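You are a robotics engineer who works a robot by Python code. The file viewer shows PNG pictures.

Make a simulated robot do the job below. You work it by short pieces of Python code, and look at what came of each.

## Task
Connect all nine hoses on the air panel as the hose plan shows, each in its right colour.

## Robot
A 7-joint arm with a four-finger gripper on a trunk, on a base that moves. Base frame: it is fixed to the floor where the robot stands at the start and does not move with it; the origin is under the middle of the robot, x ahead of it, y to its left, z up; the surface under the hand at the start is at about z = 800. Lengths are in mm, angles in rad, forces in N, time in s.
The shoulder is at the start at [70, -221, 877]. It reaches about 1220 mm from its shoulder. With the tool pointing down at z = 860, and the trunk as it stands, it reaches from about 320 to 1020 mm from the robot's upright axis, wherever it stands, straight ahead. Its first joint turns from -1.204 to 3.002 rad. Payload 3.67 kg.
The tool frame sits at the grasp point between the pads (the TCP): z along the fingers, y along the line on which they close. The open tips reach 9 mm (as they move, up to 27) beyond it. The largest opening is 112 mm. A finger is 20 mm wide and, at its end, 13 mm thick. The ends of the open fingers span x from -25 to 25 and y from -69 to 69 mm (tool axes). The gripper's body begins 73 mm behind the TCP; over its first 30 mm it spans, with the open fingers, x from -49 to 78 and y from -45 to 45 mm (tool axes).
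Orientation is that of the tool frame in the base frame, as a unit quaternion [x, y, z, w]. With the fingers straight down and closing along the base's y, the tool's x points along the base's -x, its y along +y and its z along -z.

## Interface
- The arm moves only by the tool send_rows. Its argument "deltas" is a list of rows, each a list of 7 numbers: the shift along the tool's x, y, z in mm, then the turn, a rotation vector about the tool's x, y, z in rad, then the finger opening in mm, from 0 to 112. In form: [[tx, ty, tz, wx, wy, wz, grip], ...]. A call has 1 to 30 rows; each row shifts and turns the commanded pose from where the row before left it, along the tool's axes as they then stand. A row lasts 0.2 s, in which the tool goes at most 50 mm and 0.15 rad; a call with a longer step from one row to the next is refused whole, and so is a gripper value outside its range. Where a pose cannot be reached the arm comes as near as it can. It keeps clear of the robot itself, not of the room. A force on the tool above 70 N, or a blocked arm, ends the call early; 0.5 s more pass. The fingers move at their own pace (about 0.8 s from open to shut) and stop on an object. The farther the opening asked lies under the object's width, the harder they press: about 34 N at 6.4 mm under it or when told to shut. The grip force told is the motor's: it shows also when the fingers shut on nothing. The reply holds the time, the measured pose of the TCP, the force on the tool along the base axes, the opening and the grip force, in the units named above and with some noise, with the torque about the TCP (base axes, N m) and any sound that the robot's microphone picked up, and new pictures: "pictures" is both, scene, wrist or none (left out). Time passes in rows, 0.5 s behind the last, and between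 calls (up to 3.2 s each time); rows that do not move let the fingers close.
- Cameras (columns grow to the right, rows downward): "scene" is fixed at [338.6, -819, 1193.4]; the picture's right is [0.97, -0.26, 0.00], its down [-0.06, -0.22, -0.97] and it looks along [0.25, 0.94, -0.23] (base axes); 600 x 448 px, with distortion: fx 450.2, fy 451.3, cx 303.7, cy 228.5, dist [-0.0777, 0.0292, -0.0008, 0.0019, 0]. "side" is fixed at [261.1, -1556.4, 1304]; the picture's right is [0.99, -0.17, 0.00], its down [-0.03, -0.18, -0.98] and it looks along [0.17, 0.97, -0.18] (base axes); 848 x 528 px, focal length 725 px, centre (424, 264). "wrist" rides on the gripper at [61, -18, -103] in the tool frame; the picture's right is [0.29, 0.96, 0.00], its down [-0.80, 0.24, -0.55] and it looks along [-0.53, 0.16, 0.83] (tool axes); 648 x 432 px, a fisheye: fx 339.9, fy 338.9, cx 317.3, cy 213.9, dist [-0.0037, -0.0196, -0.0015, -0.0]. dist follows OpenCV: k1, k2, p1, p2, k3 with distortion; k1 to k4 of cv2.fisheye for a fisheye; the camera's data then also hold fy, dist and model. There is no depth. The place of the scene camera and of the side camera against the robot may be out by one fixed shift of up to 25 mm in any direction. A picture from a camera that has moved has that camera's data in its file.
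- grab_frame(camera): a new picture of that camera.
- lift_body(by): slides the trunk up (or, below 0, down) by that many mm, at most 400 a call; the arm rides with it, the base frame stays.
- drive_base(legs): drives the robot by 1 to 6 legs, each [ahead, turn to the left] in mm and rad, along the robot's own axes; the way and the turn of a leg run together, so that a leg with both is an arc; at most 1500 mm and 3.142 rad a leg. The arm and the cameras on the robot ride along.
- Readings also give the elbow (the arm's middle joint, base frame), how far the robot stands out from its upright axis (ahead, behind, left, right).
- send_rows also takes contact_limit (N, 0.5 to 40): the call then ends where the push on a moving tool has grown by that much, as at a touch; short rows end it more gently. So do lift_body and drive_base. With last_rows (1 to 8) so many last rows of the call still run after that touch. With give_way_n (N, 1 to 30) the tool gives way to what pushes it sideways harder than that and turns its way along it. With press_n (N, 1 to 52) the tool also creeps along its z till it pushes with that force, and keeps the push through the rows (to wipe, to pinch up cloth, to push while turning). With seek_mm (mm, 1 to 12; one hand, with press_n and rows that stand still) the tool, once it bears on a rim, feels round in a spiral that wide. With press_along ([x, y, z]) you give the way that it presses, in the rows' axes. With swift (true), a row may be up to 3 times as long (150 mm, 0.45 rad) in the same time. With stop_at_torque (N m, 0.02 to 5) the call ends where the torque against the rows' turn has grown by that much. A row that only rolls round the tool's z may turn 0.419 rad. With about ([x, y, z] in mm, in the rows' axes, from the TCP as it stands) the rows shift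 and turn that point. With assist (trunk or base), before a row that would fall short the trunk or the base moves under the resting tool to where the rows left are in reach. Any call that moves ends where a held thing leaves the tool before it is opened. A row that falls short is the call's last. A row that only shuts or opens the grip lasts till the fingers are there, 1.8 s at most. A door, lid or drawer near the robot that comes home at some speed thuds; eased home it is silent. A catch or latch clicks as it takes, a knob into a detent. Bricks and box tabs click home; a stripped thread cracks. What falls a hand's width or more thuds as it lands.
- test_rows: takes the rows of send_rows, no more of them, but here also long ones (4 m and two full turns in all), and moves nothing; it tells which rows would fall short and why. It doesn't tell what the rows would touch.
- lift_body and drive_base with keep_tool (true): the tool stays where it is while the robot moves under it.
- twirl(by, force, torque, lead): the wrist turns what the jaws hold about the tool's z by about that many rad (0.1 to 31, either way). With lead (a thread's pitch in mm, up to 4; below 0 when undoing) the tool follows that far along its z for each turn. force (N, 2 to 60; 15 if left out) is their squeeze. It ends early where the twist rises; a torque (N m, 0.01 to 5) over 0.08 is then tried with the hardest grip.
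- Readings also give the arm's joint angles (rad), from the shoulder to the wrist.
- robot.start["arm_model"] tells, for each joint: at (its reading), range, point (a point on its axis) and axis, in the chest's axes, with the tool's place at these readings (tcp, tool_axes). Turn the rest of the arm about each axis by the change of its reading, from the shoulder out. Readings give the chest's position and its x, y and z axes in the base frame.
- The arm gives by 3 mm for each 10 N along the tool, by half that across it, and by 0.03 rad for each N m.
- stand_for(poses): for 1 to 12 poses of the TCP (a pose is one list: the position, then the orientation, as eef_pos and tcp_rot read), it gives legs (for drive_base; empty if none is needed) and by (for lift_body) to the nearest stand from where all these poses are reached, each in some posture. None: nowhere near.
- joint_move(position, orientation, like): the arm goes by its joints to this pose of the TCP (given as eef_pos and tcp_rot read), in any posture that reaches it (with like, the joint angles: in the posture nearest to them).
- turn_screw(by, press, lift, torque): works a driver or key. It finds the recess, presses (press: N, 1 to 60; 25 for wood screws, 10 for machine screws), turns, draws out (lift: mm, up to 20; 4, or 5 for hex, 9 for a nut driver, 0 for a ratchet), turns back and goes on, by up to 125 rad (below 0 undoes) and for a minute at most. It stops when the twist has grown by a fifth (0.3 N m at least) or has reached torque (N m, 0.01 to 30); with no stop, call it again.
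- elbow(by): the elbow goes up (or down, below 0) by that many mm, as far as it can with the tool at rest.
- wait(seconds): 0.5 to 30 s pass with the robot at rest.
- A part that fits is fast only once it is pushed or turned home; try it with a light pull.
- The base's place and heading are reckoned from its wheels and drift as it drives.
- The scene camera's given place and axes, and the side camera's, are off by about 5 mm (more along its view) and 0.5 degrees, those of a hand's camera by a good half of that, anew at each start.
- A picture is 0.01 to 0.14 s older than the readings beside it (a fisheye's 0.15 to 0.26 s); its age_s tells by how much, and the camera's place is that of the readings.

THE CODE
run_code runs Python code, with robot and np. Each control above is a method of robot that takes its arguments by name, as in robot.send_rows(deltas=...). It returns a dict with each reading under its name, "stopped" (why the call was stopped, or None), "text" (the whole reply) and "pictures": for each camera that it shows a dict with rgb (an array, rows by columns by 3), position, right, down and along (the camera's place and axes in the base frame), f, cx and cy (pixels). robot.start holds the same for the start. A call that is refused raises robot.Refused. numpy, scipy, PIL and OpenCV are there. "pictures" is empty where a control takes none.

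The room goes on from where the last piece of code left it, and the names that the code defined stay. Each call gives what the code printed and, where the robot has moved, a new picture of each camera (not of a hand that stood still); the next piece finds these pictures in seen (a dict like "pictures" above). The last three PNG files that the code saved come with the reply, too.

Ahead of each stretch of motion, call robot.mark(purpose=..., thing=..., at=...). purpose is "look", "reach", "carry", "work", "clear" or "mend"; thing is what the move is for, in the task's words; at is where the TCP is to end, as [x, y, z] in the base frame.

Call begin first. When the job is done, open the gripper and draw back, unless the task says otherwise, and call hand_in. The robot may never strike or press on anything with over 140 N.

Request:
begin()

```text
The code runs in /workdir/runs/start0.
clock: 0.0
eef_pos: [528.5, 106.7, 1269.6]
tcp_rot: [0.0, 1.0, 0.0, 0.001]
force: [0.0, 0.5, 0.2]
ft_torque: [-0.03, 0.04, 0.0]
finger_gap: 111.9
grasp_force: 0.0
joint angles: [2.96, 0.045, 0.813, 1.328, -0.164, -1.717, 0.778]
elbow: [188.2, -219.4, 1386.1]
trunk travel left (down, up): [-325.0, 515.0]
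robot x, y, heading: [2.6, -0.9, -0.004]
stands out: [587.0, 280.0, 300.0, 309.0]
chest position: [0.6, 1.1, 877.5]
chest axes: [[1.0, 0.0, -0.0001], [0.0, 1.0, 0.0002], [0.0001, -0.0002, 1.0]]
at 0 s; pictures: scene, wrist, side
```

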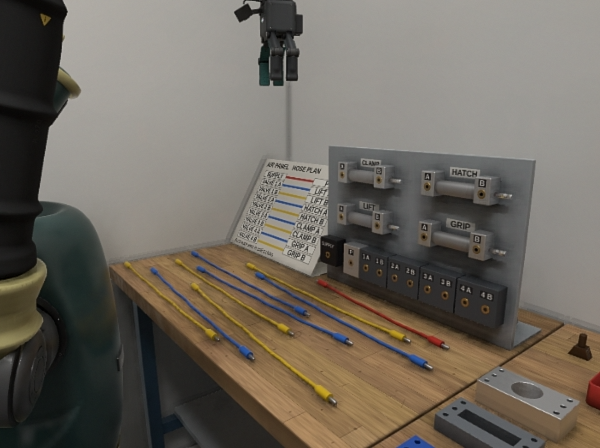

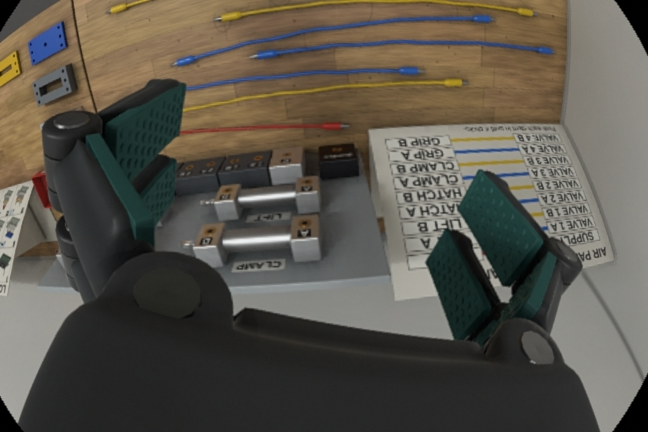

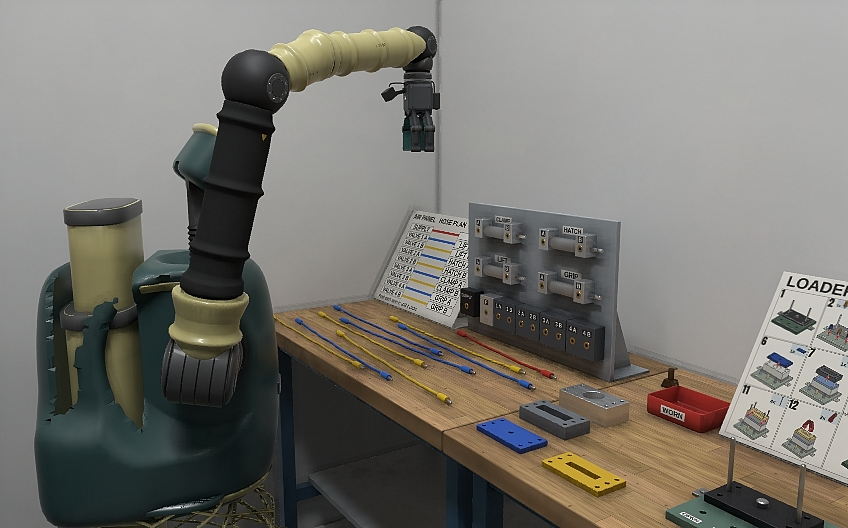

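```python
from PIL import Image
import cv2, json
S=robot.start
print(S.keys())
for k,v in S['pictures'].items():
    print(k,{a:(b if a!='rgb' else b.shape) for a,b in v.items()})
print(S['arm_model'])
print(S['text'])
def crop(img,box,s,name):
    im=Image.fromarray(img).crop(box); im=im.resize((int(im.width*s),int(im.height*s)),Image.LANCZOS); im.save(name); return im
P=S['pictures']
crop(P['scene']['rgb'],(220,135,550,370),4,'a.png')
crop(P['side']['rgb'],(365,190,645,400),5,'b.png')
crop(P['wrist']['rgb'][::-1,::-1].copy(),(20,110,290,320),5,'c.png')
print([m for m in dir(robot) if not m.startswith('_')])
```

```text
dict_keys(['stopped', 'text', 'clock', 'eef_pos', 'tcp_rot', 'force', 'ft_torque', 'finger_gap', 'grasp_force', 'joint angles', 'elbow', 'trunk travel left (down, up)', 'robot x, y, heading', 'stands out', 'chest position', 'chest axes', 'pictures', 'arm_model'])
scene {'position': array([ 338.6, -819. , 1193.4]), 'right': array([ 0.9668, -0.2557,  0.    ]), 'down': array([-0.0589, -0.2228, -0.9731]), 'along': array([ 0.2488,  0.9407, -0.2305]), 'f': 450.2, 'cx': 303.7, 'cy': 228.5, 'fy': 451.3, 'dist': array([-0.0777,  0.0292, -0.0008,  0.0019,  0.    ]), 'model': 'radial', 'age_s': 0.107, 'rgb': (448, 600, 3)}
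wrist {'position': array([ 467.2,   88.4, 1371.9]), 'right': array([-0.2881,  0.9576,  0.0018]), 'down': array([0.7978, 0.2389, 0.5534]), 'along': array([ 0.5296,  0.1609, -0.8329]), 'f': 339.9, 'cx': 317.3, 'cy': 213.9, 'fy': 338.9, 'dist': array([-0.0037, -0.0196, -0.0015, -0.    ]), 'model': 'fisheye', 'age_s': 0.212, 'rgb': (432, 648, 3)}
side {'position': array([  261.1, -1556.4,  1304. ]), 'right': array([ 0.9856, -0.1691,  0.    ]), 'down': array([-0.0301, -0.1752, -0.9841]), 'along': array([ 0.1664,  0.9699, -0.1778]), 'f': 725.3, 'cx': 424.0, 'cy': 264.0, 'age_s': 0.098, 'rgb': (528, 848, 3)}
{'at': [2.96008, 0.04485, 0.81402, 1.32837, -0.16406, -1.71775, 0.77789], 'range': [[-1.15192, 2.96706], [-0.40143, 2.56563], [-2.56563, 2.56563], [0.03491, 2.51327], [-2.86234, 2.86234], [-2.00713, 2.00713], [-3.00197, 3.00197]], 'point': [[69.9, -136.0, 0.1], [69.9, -221.3, 0.1], [98.0, -228.3, 153.4], [188.6, -218.0, 507.7], [297.2, -119.3, 565.9], [527.2, 107.3, 613.8], [527.2, 107.3, 558.8]], 'axis': [[0.0, -1.0, 0.0002], [0.9836, 0.0, -0.1805], [0.1803, -0.0447, 0.9826], [-0.7095, 0.686, 0.1614], [0.7046, 0.6943, 0.1466], [0.7019, -0.7123, 0.0002], [0.0002, -0.0001, -1.0]], 'slides': [False, False, False, False, False, False, False], 'tcp': [527.2, 107.3, 392.3], 'tool_axes': [[-1.0, -0.0001, -0.0002], [-0.0001, 1.0, -0.0001], [0.0002, -0.0001, -1.0]]}
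clock: 0.0
eef_pos: [528.5, 106.7, 1269.6]
tcp_rot: [0.0, 1.0, 0.0, 0.001]
force: [0.0, 0.5, 0.2]
ft_torque: [-0.03, 0.04, 0.0]
finger_gap: 111.9
grasp_force: 0.0
joint angles: [2.96, 0.045, 0.813, 1.328, -0.164, -1.717, 0.778]
elbow: [188.2, -219.4, 1386.1]
trunk travel left (down, up): [-325.0, 515.0]
robot x, y, heading: [2.6, -0.9, -0.004]
stands out: [587.0, 280.0, 300.0, 309.0]
chest position: [0.6, 1.1, 877.5]
chest axes: [[1.0, 0.0, -0.0001], [0.0, 1.0, 0.0002], [0.0001, -0.0002, 1.0]]
['Refused', 'start']
at 0 s; pictures: a.png, b.png, c.png
```

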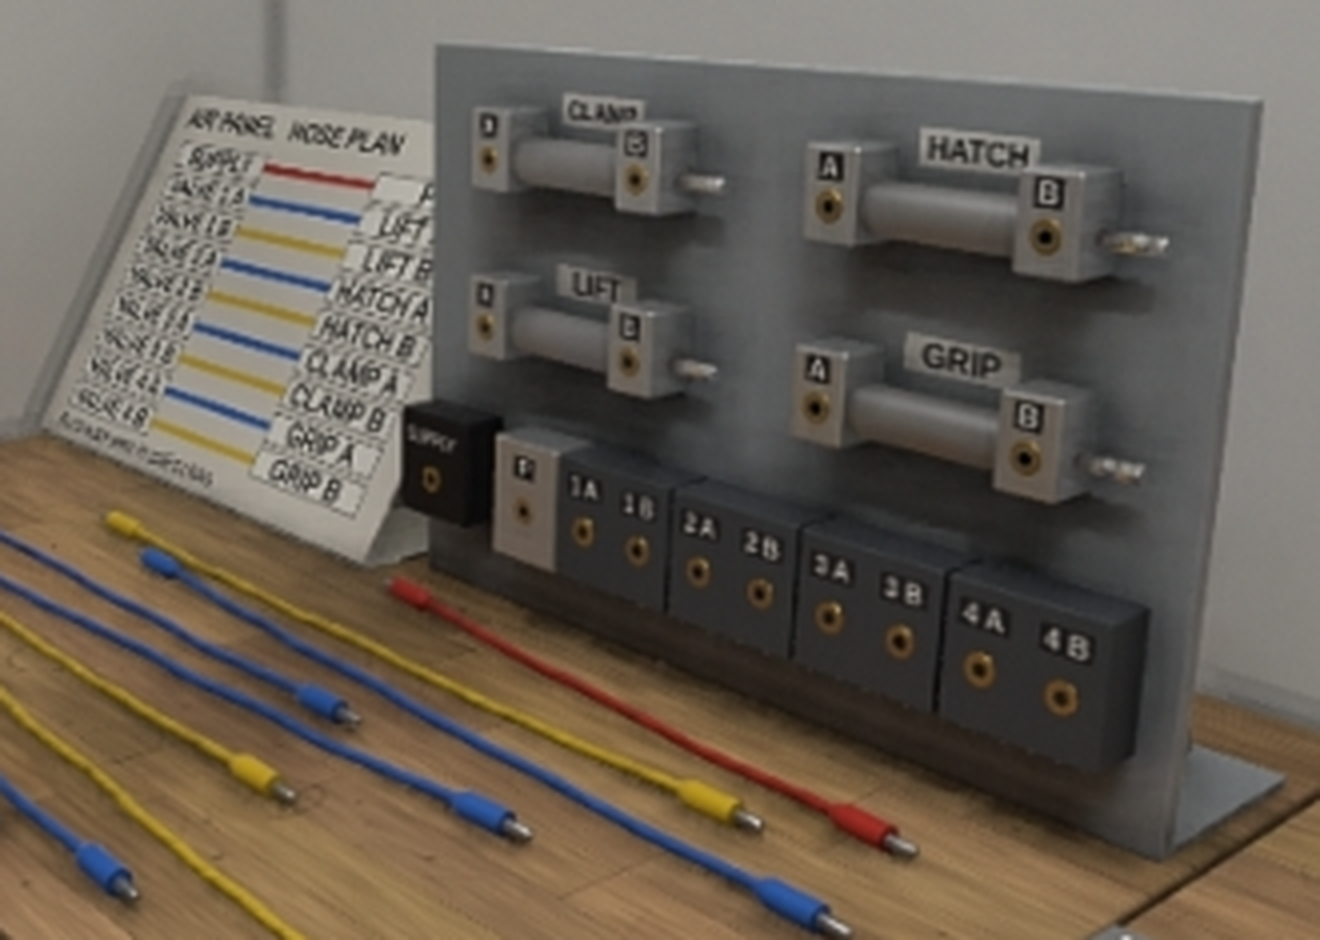

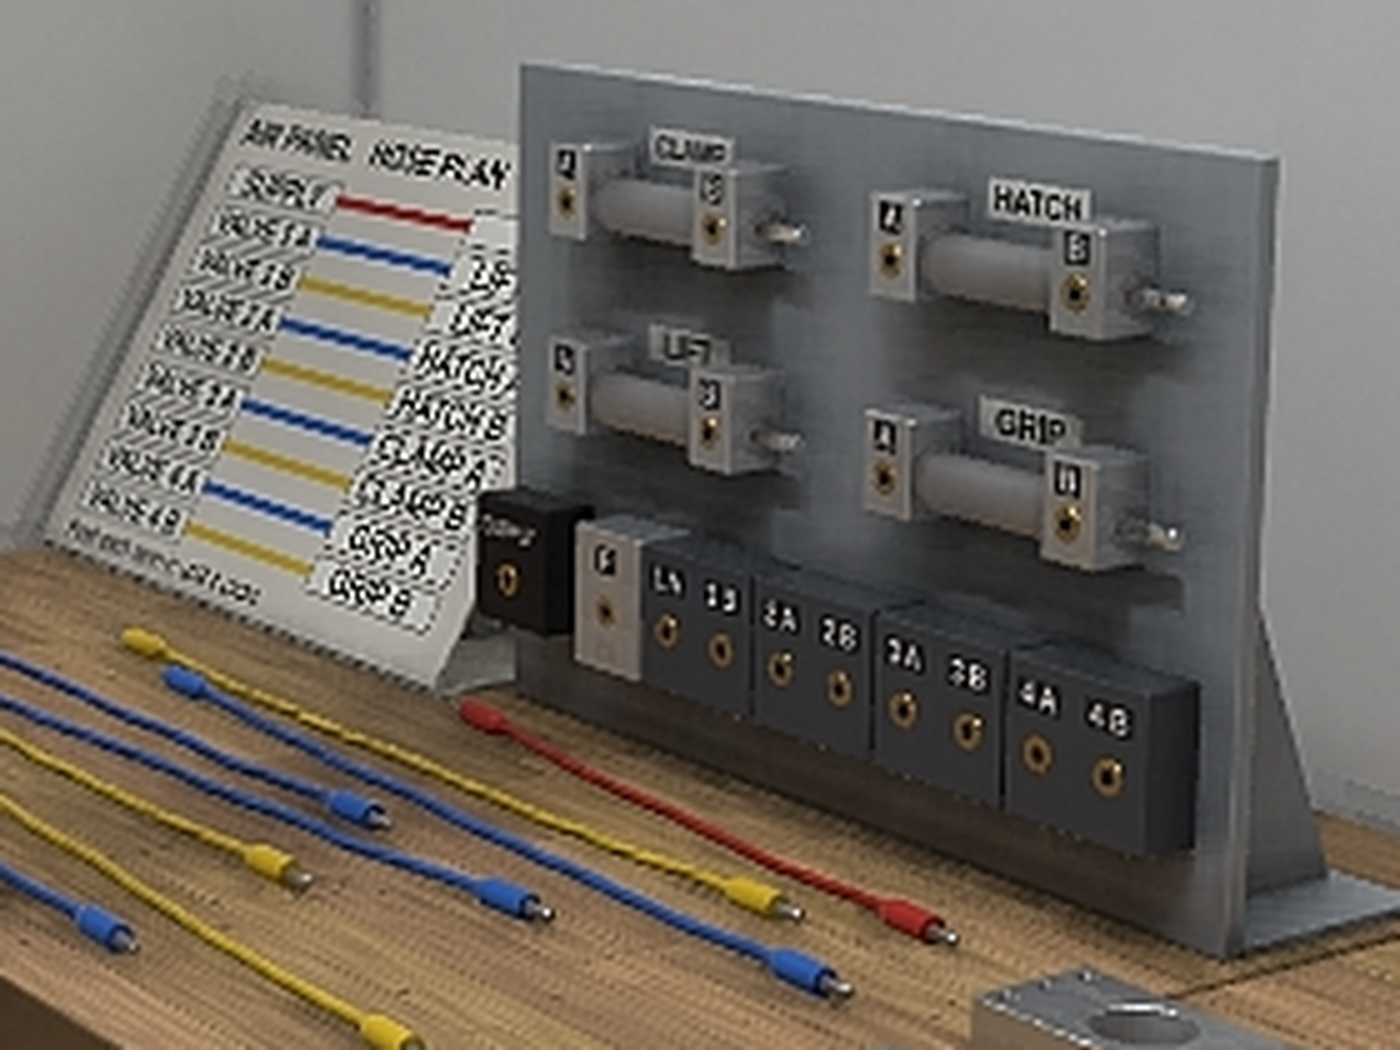

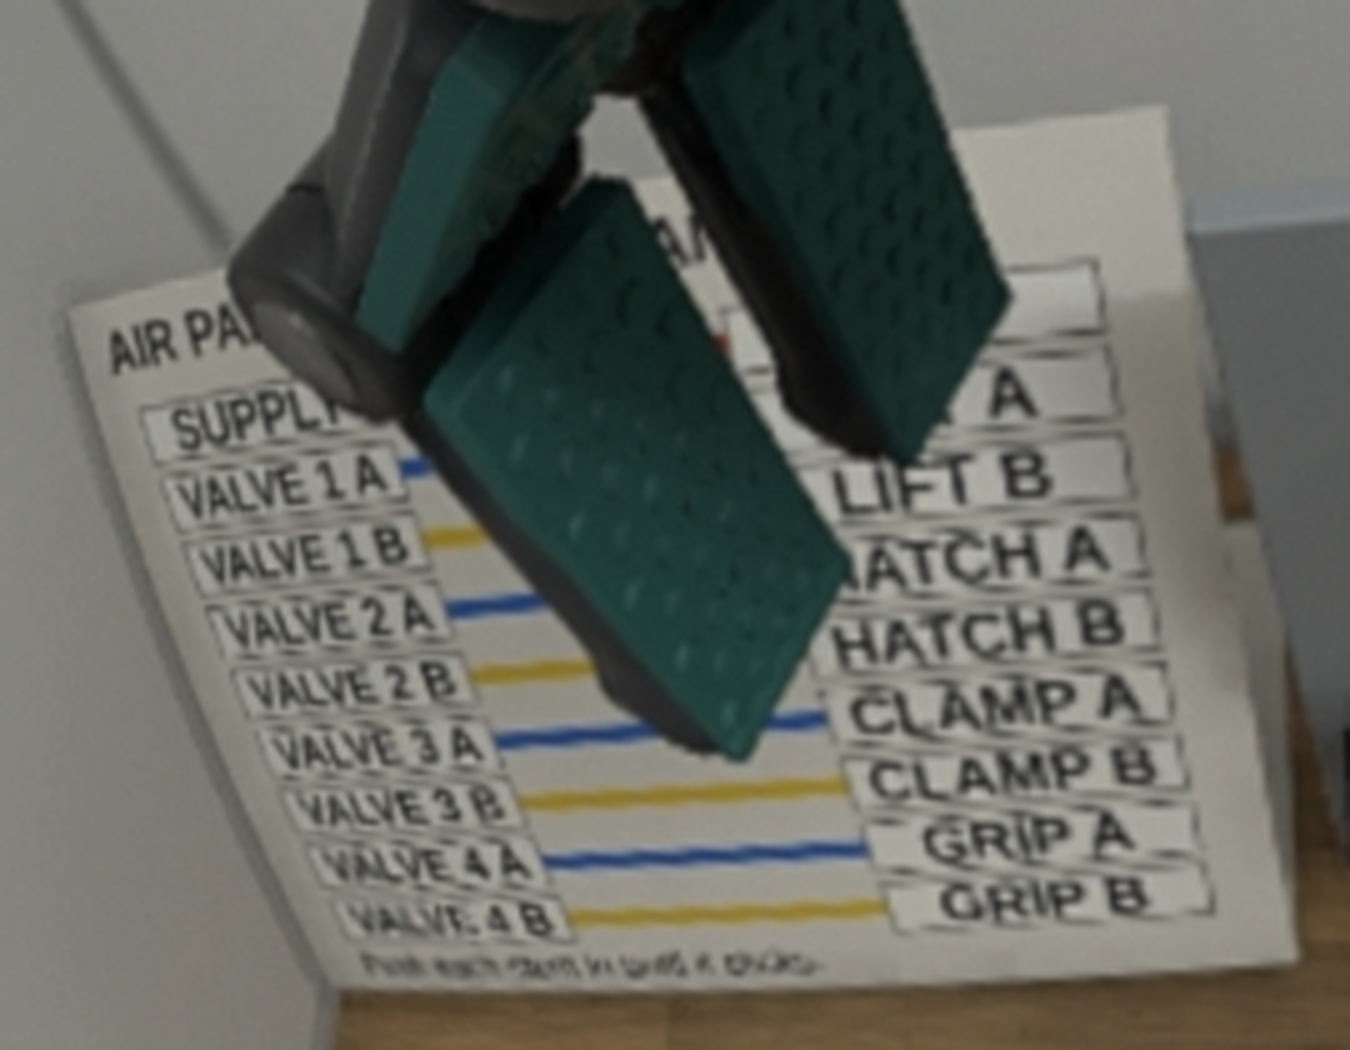

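```python
def grab(cam,n=1):
    acc=None
    for i in range(n):
        r=robot.grab_frame(camera=cam)
        p=r['pictures'][cam]
        acc=p['rgb'].astype(float) if acc is None else acc+p['rgb']
    p=dict(p); p['rgb']=np.clip(acc/n+.5,0,255).astype(np.uint8)
    return p,r
sc0,r=grab('scene',8); print(r['text'])
sd0,r=grab('side',8)
wr0,r=grab('wrist',8); print(r['text'])
crop(sc0['rgb'],(100,230,460,420),4,'a.png')
crop(sd0['rgb'],(265,290,575,420),5,'b.png')
crop(wr0['rgb'],(80,0,580,290),3,'c.png')
```

```text
taken
taken
at 0 s; pictures: a.png, b.png, c.png
```

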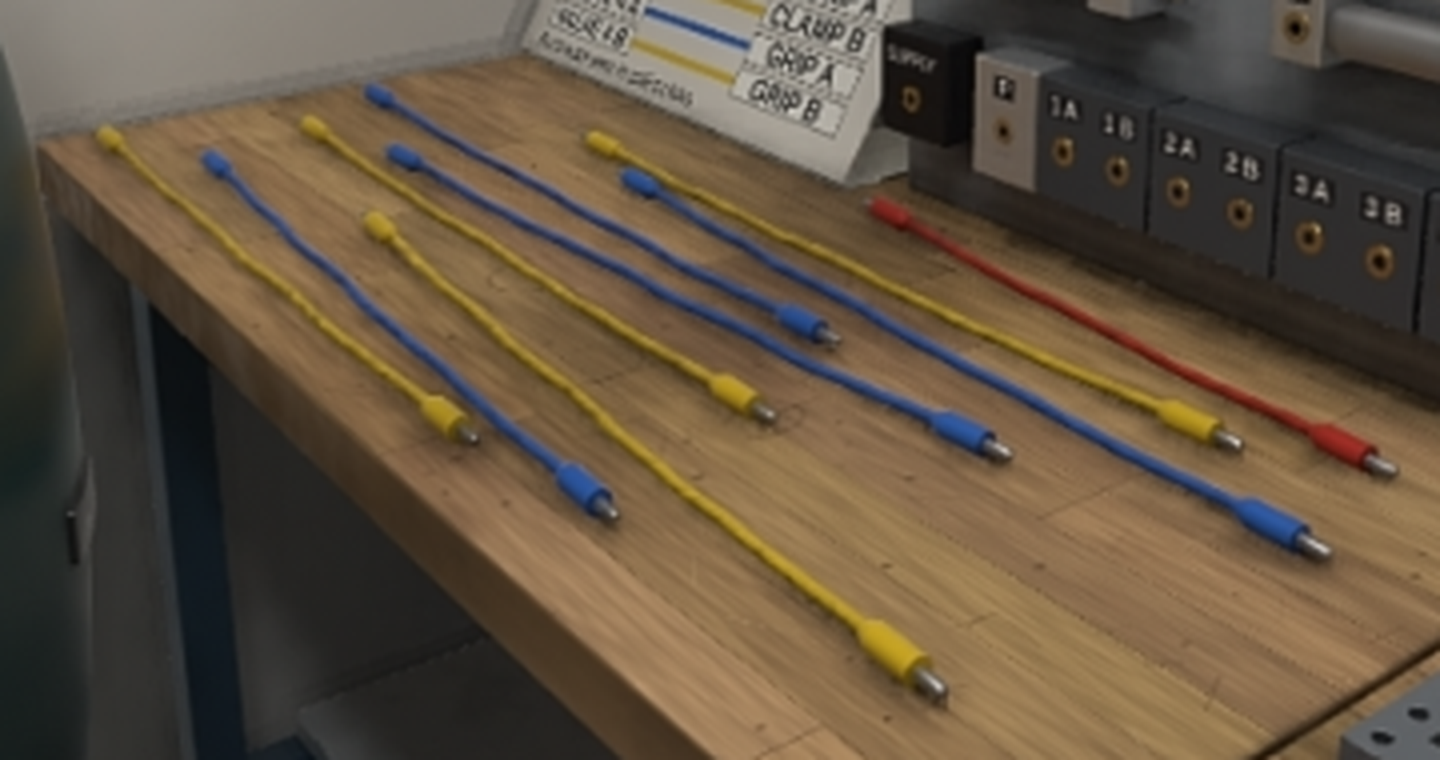

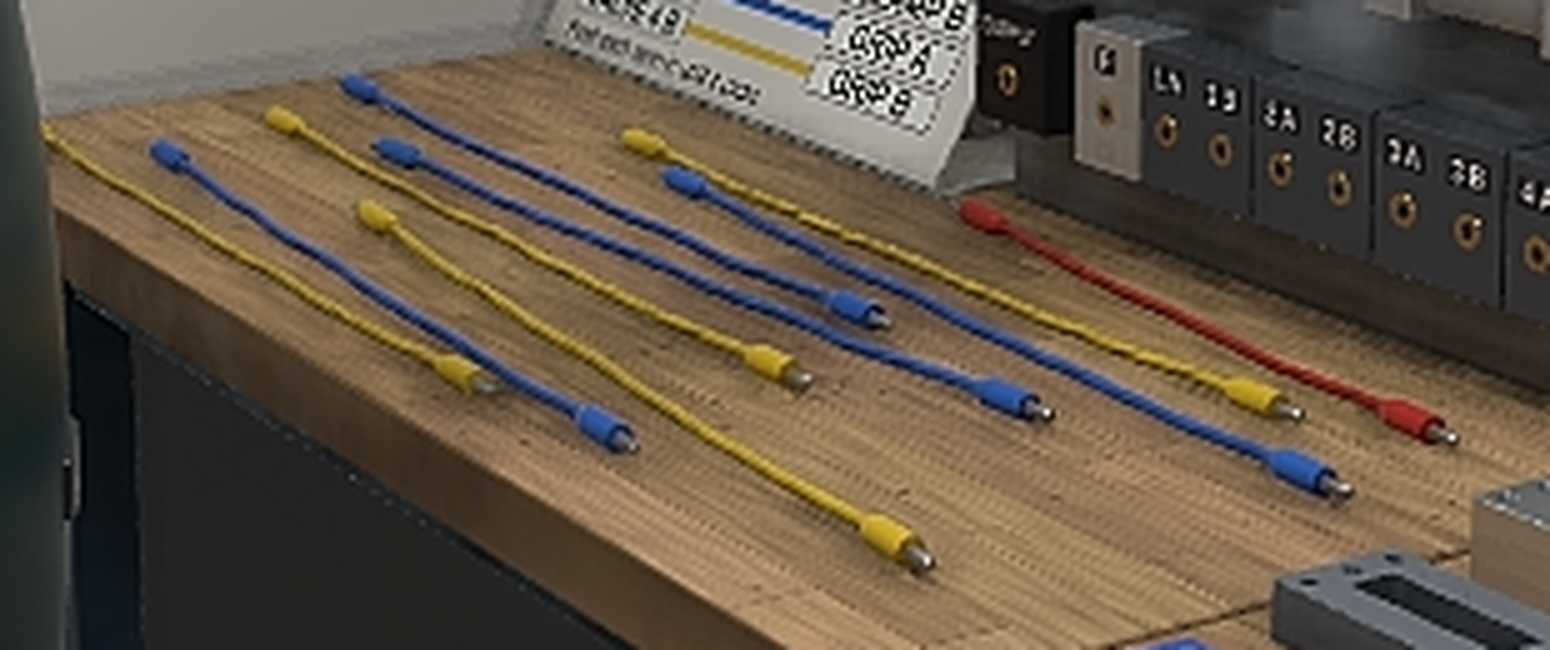

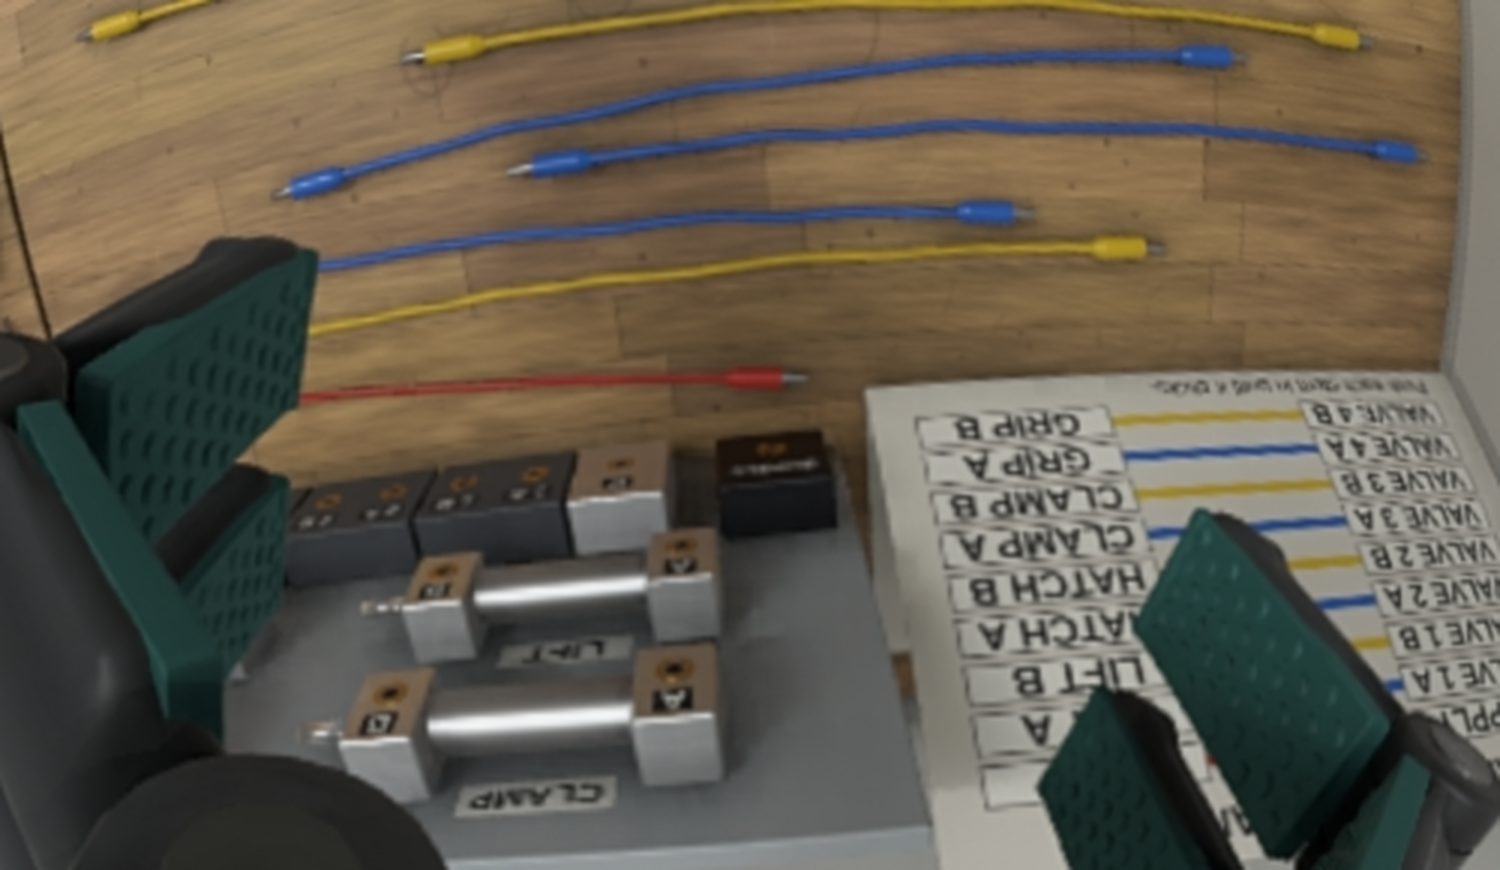

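```python
from scipy.spatial.transform import Rotation as Rot
from scipy.optimize import least_squares
np.set_printoptions(precision=2,suppress=True,linewidth=160)
def camR(c):
    R=np.array([c['right'],c['down'],c['along']],float).T
    u,s,vt=np.linalg.svd(R); return u@vt
def projc(c,X):
    X=np.atleast_2d(X)
    x=X[:,0]/X[:,2]; y=X[:,1]/X[:,2]
    m=c.get('model'); fx=c['f']; fy=c.get('fy',fx)
    if m=='fisheye':
        r=np.hypot(X[:,0],X[:,1]); th=np.arctan2(r,X[:,2]); k=c['dist']
        td=th*(1+k[0]*th**2+k[1]*th**4+k[2]*th**6+k[3]*th**8)
        x=X[:,0]/np.maximum(r,1e-9)*td; y=X[:,1]/np.maximum(r,1e-9)*td
    elif m=='radial':
        k1,k2,p1,p2,k3=c['dist']; r2=x*x+y*y; g=1+k1*r2+k2*r2**2+k3*r2**3
        x,y=x*g+2*p1*x*y+p2*(r2+2*x*x), y*g+p1*(r2+2*y*y)+2*p2*x*y
    return np.stack([fx*x+c['cx'],fy*y+c['cy']],1)
def pose(c,d=None):
    R=camR(c); t=np.array(c['position'],float)
    if d is not None:
        t=t+R@d[:3]; R=R@Rot.from_rotvec(d[3:]).as_matrix()
    return R,t
def proj(c,X,d=None):
    R,t=pose(c,d); return projc(c,(np.atleast_2d(X)-t)@R)
def rayc(c,uv):
    uv=np.atleast_2d(np.array(uv,float)); m=c.get('model'); fx=c['f']; fy=c.get('fy',fx)
    x=(uv[:,0]-c['cx'])/fx; y=(uv[:,1]-c['cy'])/fy
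    if m=='fisheye':
        td=np.hypot(x,y); th=td.copy(); k=c['dist']
        for i in range(20): th=td/(1+k[0]*th**2+k[1]*th**4+k[2]*th**6+k[3]*th**8)
        s=np.sin(th)/np.maximum(td,1e-9); return np.stack([x*s,y*s,np.cos(th)],1)
    if m=='radial':
        K=np.array([[fx,0,c['cx']],[0,fy,c['cy']],[0,0,1]])
        q=cv2.undistortPoints(uv.reshape(-1,1,2),K,np.array(c['dist'])).reshape(-1,2); x,y=q.T
    v=np.stack([x,y,np.ones_like(x)],1); return v/np.linalg.norm(v,axis=1)[:,None]
def ray(c,uv,d=None):
    R,t=pose(c,d); return t,rayc(c,uv)@R.T
def hit(c,uv,ax,val,d=None):
    t,v=ray(c,uv,d); return t+v*((val-t[ax])/v[:,ax])[:,None]
def U(p,o,s): return np.array(o)+np.array(p)/s-0.5
names='CA CB HA HB LA LB GA GB S P 1A 1B 2A 2B 3A 3B 4A 4B'.split()
obs=[]
for n,p in zip(names,[(488,158),(635,179),(828,205),(1045,237),(484,327),(628,362),(816,408),(1025,458),(431,479),(522,511),(583,531),(637,550),(698,571),(760,593),(829,617),(899,641),(980,669),(1061,697)]): obs.append((0,n,U(p,(220,135),4)))
for n,p in zip(names,[(567,202),(712,229),(889,259),(1075,294),(565,396),(709,432),(884,477),(1067,523),(507,580),(605,611),(667,631),(720,649),(780,668),(839,688),(903,709),(967,731),(1038,754),(1108,777)]): obs.append((1,n,U(p,(365,190),5)))
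for n,p in dict(CA=(674,668),CB=(390,692),LA=(681,545),LB=(443,570),S=(772,448),P=(621,464),**{'1A':(536,474),'1B':(464,484),'2A':(393,493),'2B':(328,501)}).items(): obs.append((2,n,U(p,(80,0),3)))
H={'Rr':[(1345,447),(1408,420),None],'Rl':[(889,212),(983,214),(754,378)],
'Y1r':[(1190,420),(1255,397),None],'Y1l':[(603,143),(645,143),(1120,247)],
'B1r':[(1274,525),(1303,472),None],'B1l':[(641,182),(686,181),(986,212)],
'B2r':[(803,322),(853,308),(559,164)],'B2l':[(379,96),(360,88),(1397,152)],
'B3r':[(963,432),(1008,398),(316,182)],'B3l':[(404,156),(398,152),(1207,57)],
'Y2r':[(734,394),(769,362),(452,48)],'Y2l':[(314,127),(284,121),(1337,37)],
'Y3r':[(893,651),(887,537),(114,25)],'Y3l':[(379,226),(376,215),None],
'B4r':[(582,488),(602,426),None],'B4l':[(216,164),(169,155),None],
'Y4r':[(445,418),(459,372),None],'Y4l':[(109,140),None,None]}
for n,l in H.items():
    for ci,(p,o,s) in enumerate(zip(l,[(100,230),(265,290),(80,0)],[4,5,3])):
        if p: obs.append((ci,n,U(p,o,s)))
cams=[sc0,sd0,wr0]
hn=list(H)
def unpack(x):
    d=x[:18].reshape(3,6); pts={}
    for i,n in enumerate(names): pts[n]=x[18+3*i:21+3*i]
    o=18+54
    for i,n in enumerate(hn): pts[n]=np.r_[x[o+2*i:o+2*i+2],x[-1]]
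    return d,pts
def res(x):
    d,pts=unpack(x); r=[]
    for ci,n,uv in obs: r+=list((proj(cams[ci],pts[n],d[ci])[0]-uv)/0.4)
    s0=camR(sc0)@d[0,:3]; s1=camR(sd0)@d[1,:3]
    r+=list((s0+s1)/2/12)+list((s0-s1)/7)+list(d[2,:3]/2.5)+list(d[0,3:]/.008)+list(d[1,3:]/.008)+list(d[2,3:]/.005)
    return np.array(r)
x0=np.r_[np.zeros(18),np.tile([650,0,950],18),np.tile([450,0],18),806]
sol=least_squares(res,x0); D0,pts=unpack(sol.x)
print(sol.cost,len(sol.fun)-len(x0)); print(np.round(D0[:,:3],1),np.round(D0[:,3:]*1000,1))
for n in pts: print(n,pts[n])
for h in ['R','Y1','B1','B2','B3','Y2','Y3','B4','Y4']: print(h,np.linalg.norm(pts[h+'r']-pts[h+'l']))
```

```text
11.78209157480901 91
[[-2.7  8.   9.7]
 [-3.1  8.5  6.3]
 [-0.3  0.2 -0.4]] [[-2.9  0.2  0.8]
 [ 1.3 -2.5  2.8]
 [ 1.  -0.5 -0.8]]
CA [ 675.66  136.15 1067.05]
CB [ 718.77   34.06 1066.7 ]
HA [ 764.44  -79.04 1067.65]
HB [ 809.04 -178.24 1066.54]
LA [675.45 136.21 971.59]
LB [718.66  33.98 971.64]
GA [764.51 -79.49 972.15]
GB [ 808.94 -178.44  971.73]
S [657.62 178.35 870.69]
P [688.89 103.97 871.35]
1A [707.69  60.83 871.31]
1B [723.4   23.32 871.65]
2A [739.81 -15.68 871.72]
2B [755.15 -53.38 871.58]
3A [771.34 -92.54 871.84]
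3B [ 787.96 -127.25  870.98]
4A [ 804.21 -167.46  871.4 ]
4B [ 820.25 -203.53  871.13]
Rr [ 749.02 -171.51  803.88]
Rl [642.79 166.86 803.88]
Y1r [ 694.96 -129.06  803.88]
Y1l [494.25 344.08 803.88]
B1r [ 686.37 -223.48  803.88]
B1l [505.69 259.89 803.88]
B2r [551.25  25.96 803.88]
B2l [349.18 501.19 803.88]
B3r [ 591.13 -111.08  803.88]
B3l [362.21 350.7  803.88]
Y2r [499.32 -48.36 803.88]
Y2l [303.54 428.53 803.88]
Y3r [ 509.88 -266.77  803.88]
Y3l [342.78 222.4  803.88]
B4r [ 417.66 -119.35  803.88]
B4l [240.66 364.25 803.88]
Y4r [364.97 -38.71 803.88]
Y4l [165.45 435.63 803.88]
R 354.6518387795458
Y1 513.9522388572942
B1 516.0335542686654
B2 516.403669354601
B3 515.4089138719029
Y2 515.5136577138674
Y3 516.9240018766545
B4 514.9682328780613
Y4 514.59674267596
at 0 s; pictures: none, as the robot has not moved
```

```python
crop(wr0['rgb'],(30,60,230,300),5,'a.png')
crop(wr0['rgb'],(410,150,610,380),5,'b.png')
a=crop(sc0['rgb'],(225,0,325,100),7,'t1.png'); b=crop(sd0['rgb'],(365,15,465,165),6,'t2.png')
im=Image.new('RGB',(1300,900)); im.paste(a,(0,0)); im.paste(b,(700,0)); im.save('c.png')
```

```text
at 0 s; pictures: t1.png, t2.png, c.png
```

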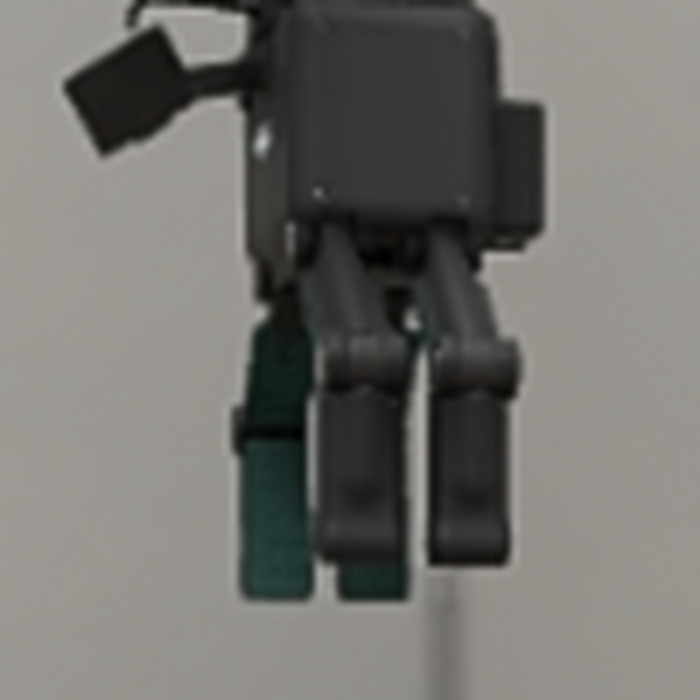

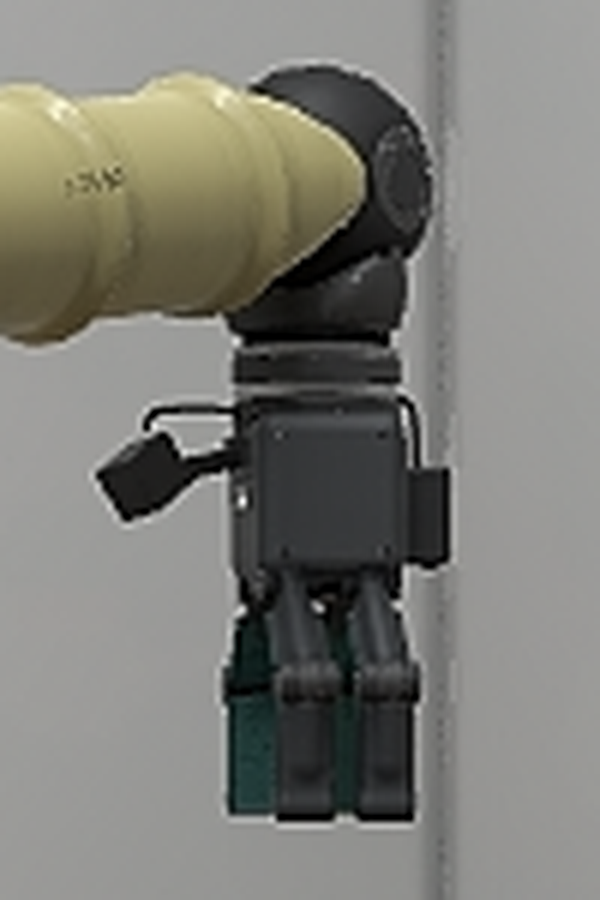

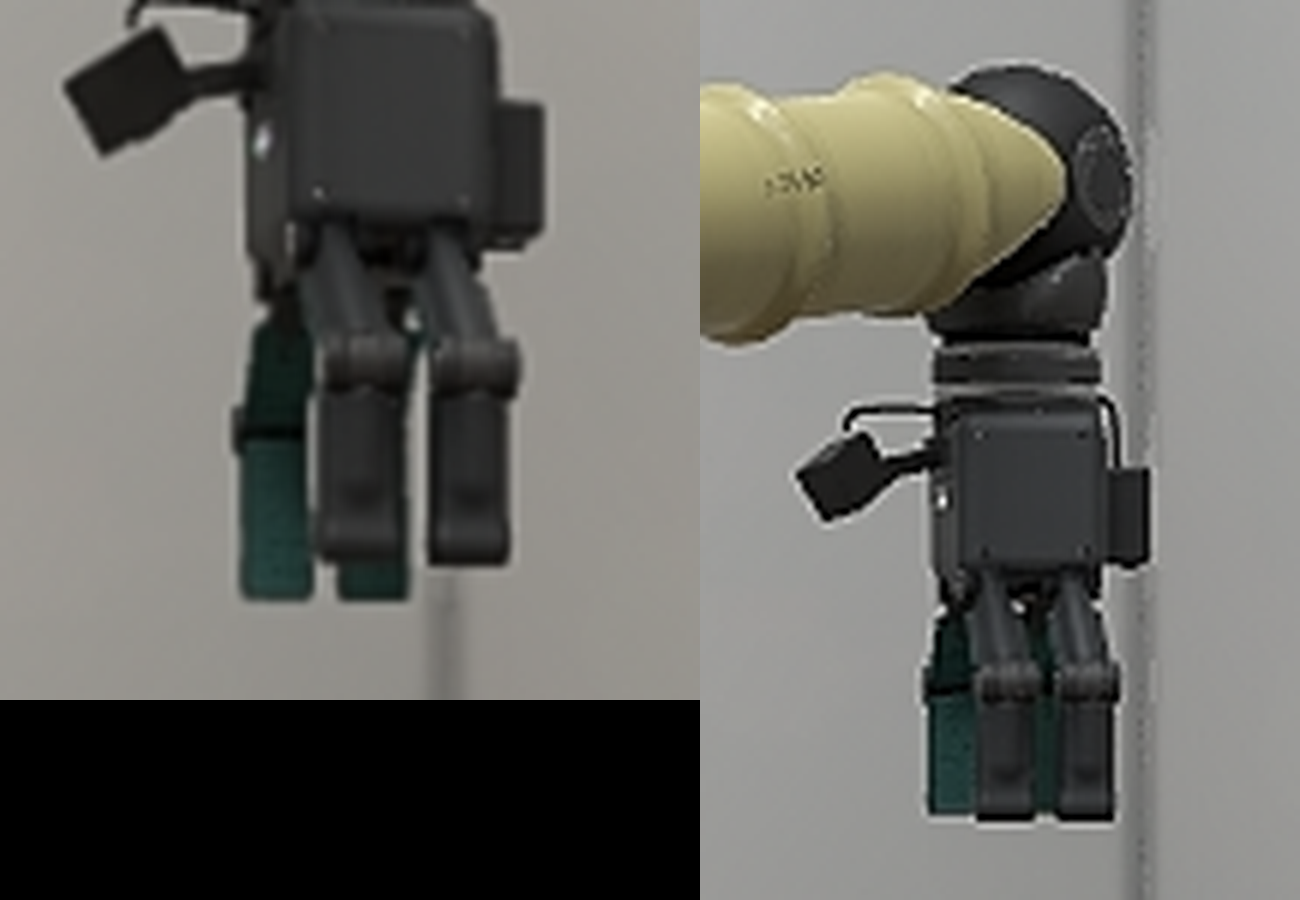

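View /workdir/runs/start0/a.png

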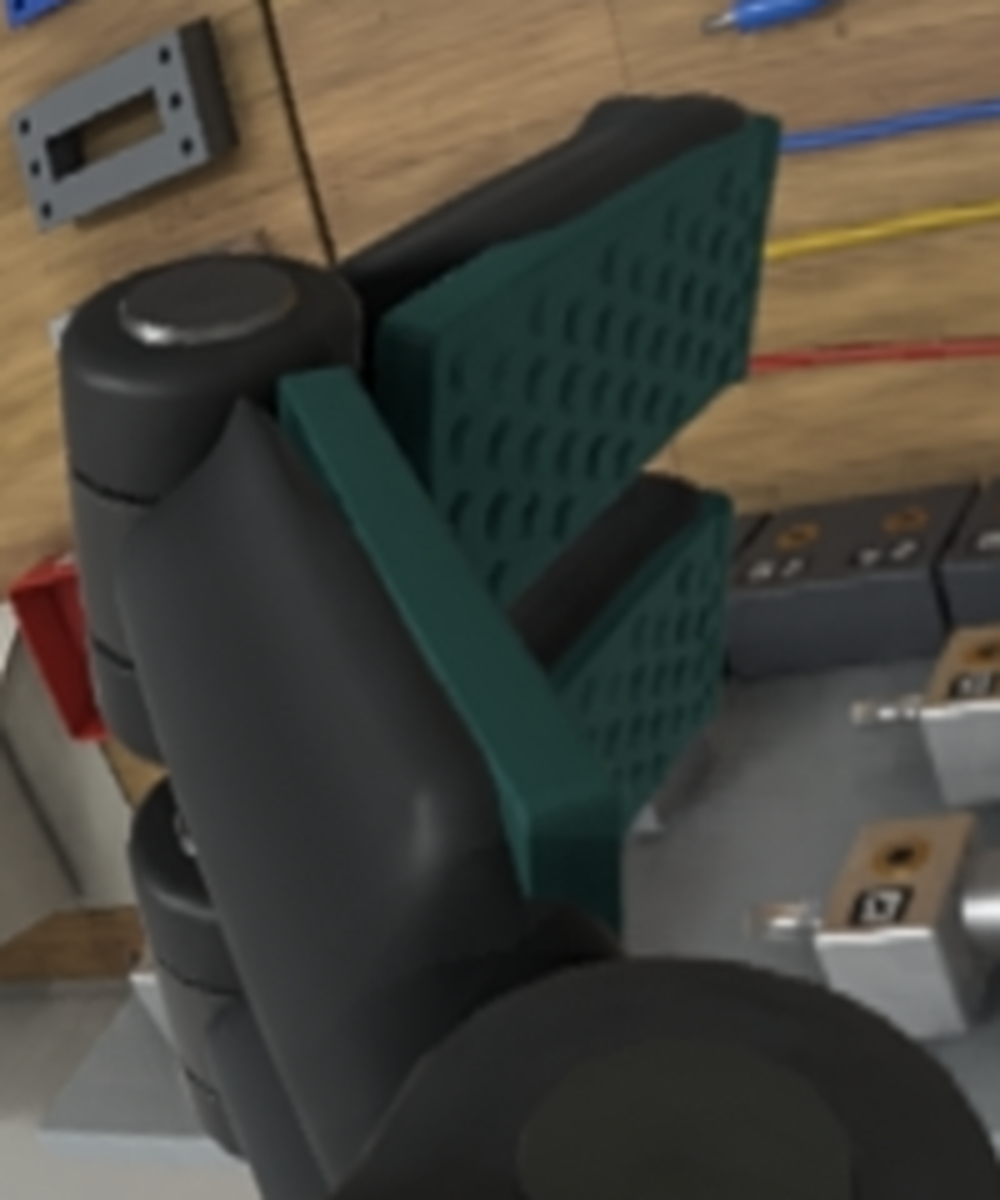

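View /workdir/runs/start0/b.png

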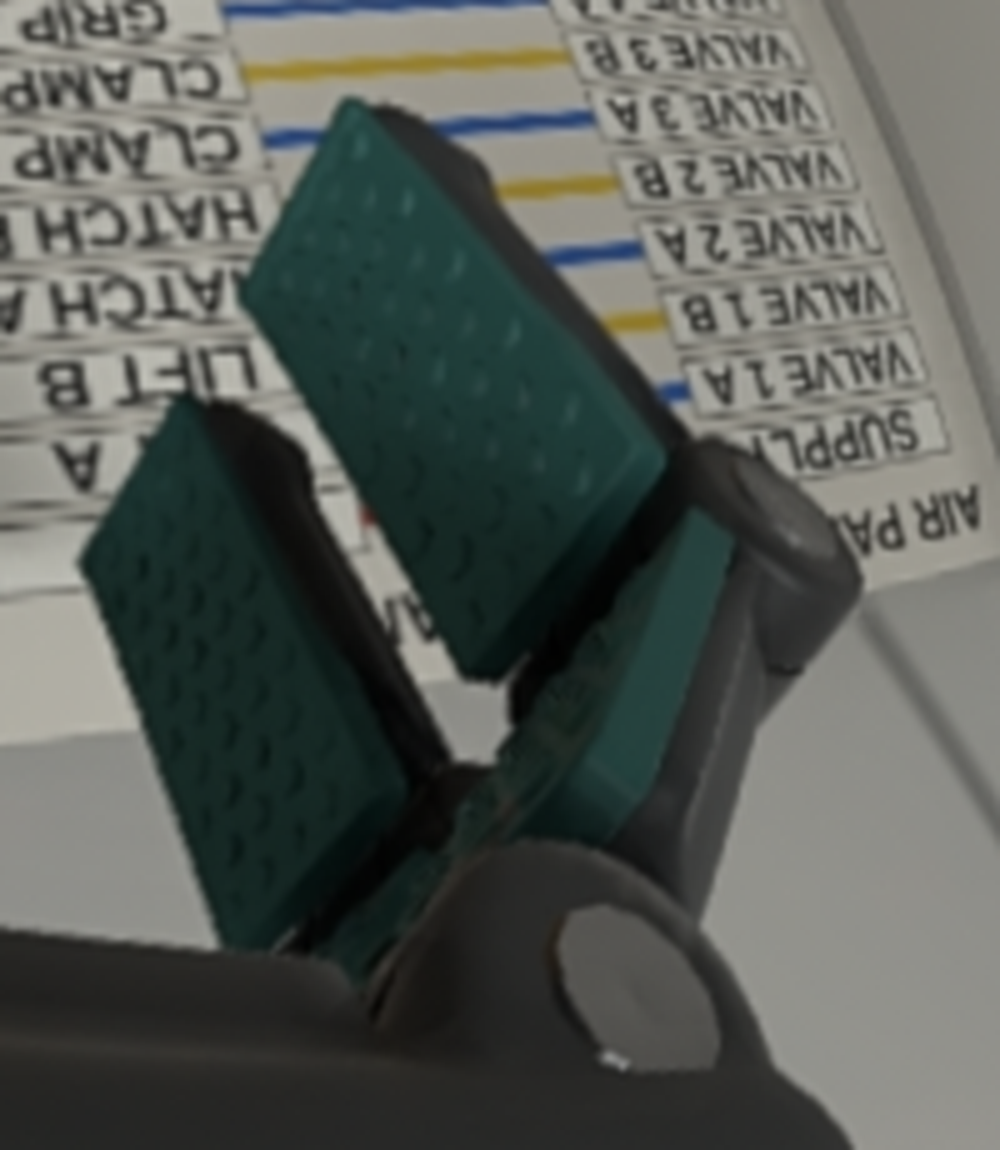

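```python
def toolpose(r): return Rot.from_quat(r['tcp_rot']).as_matrix(), np.array(r['eef_pos'],float)
Rt,pt=toolpose(S)
Rc,tc=pose(wr0); print('cam in tool',Rt.T@(tc-pt)); print(np.round(Rt.T@Rc,4))
def tohand(c,r,uv,ax,val):
    Rt,pt=toolpose(r); t,v=ray(c,uv); t=Rt.T@(t-pt); v=v@Rt
    return t+v*((val-t[ax])/v[:,ax])[:,None]
for p in [(778,122),(748,378),(435,340),(728,497),(722,690)]: print(tohand(wr0,S,U(p,(30,60),5),1,-56))
for p in [(343,100),(238,290),(640,445),(465,670),(180,397),(80,560)]: print(tohand(wr0,S,U(p,(410,150),5),1,56))
a=crop(sc0['rgb'],(305,378,345,412),16,'t1.png'); b=crop(sc0['rgb'],(402,348,442,378),16,'t2.png');c=crop(wr0['rgb'],(314,114,354,138),16,'t2.png');d=crop(wr0['rgb'],(208,6,248,30),16,'t2.png')
im=Image.new('RGB',(1290,940)); im.paste(a,(0,0)); im.paste(b,(650,0)); im.paste(c,(0,550)); im.paste(d,(650,550)); im.save('a.png')
crop(sc0['rgb'],(410,205,520,335),9,'b.png')
crop(sc0['rgb'],(312,190,412,300),10,'c.png')
```

```text
cam in tool [  61.1   -18.3  -102.42]
[[ 0.29 -0.8  -0.53]
 [ 0.96  0.24  0.16]
 [-0.   -0.55  0.83]]
[[ 28.33 -56.    10.56]]
[[  7.77 -56.    12.06]]
[[ 29.03 -56.   -36.75]]
[[ -1.62 -56.    10.31]]
[[-21.22 -56.    12.91]]
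[[29.41 56.    6.61]]
[[11.16 56.    6.74]]
[[ 30.48  56.   -38.54]]
[[ 11.89  56.   -37.82]]
[[ 0.42 56.    6.23]]
[[-18.32  56.     6.34]]
at 0 s; pictures: a.png, b.png, c.png
```

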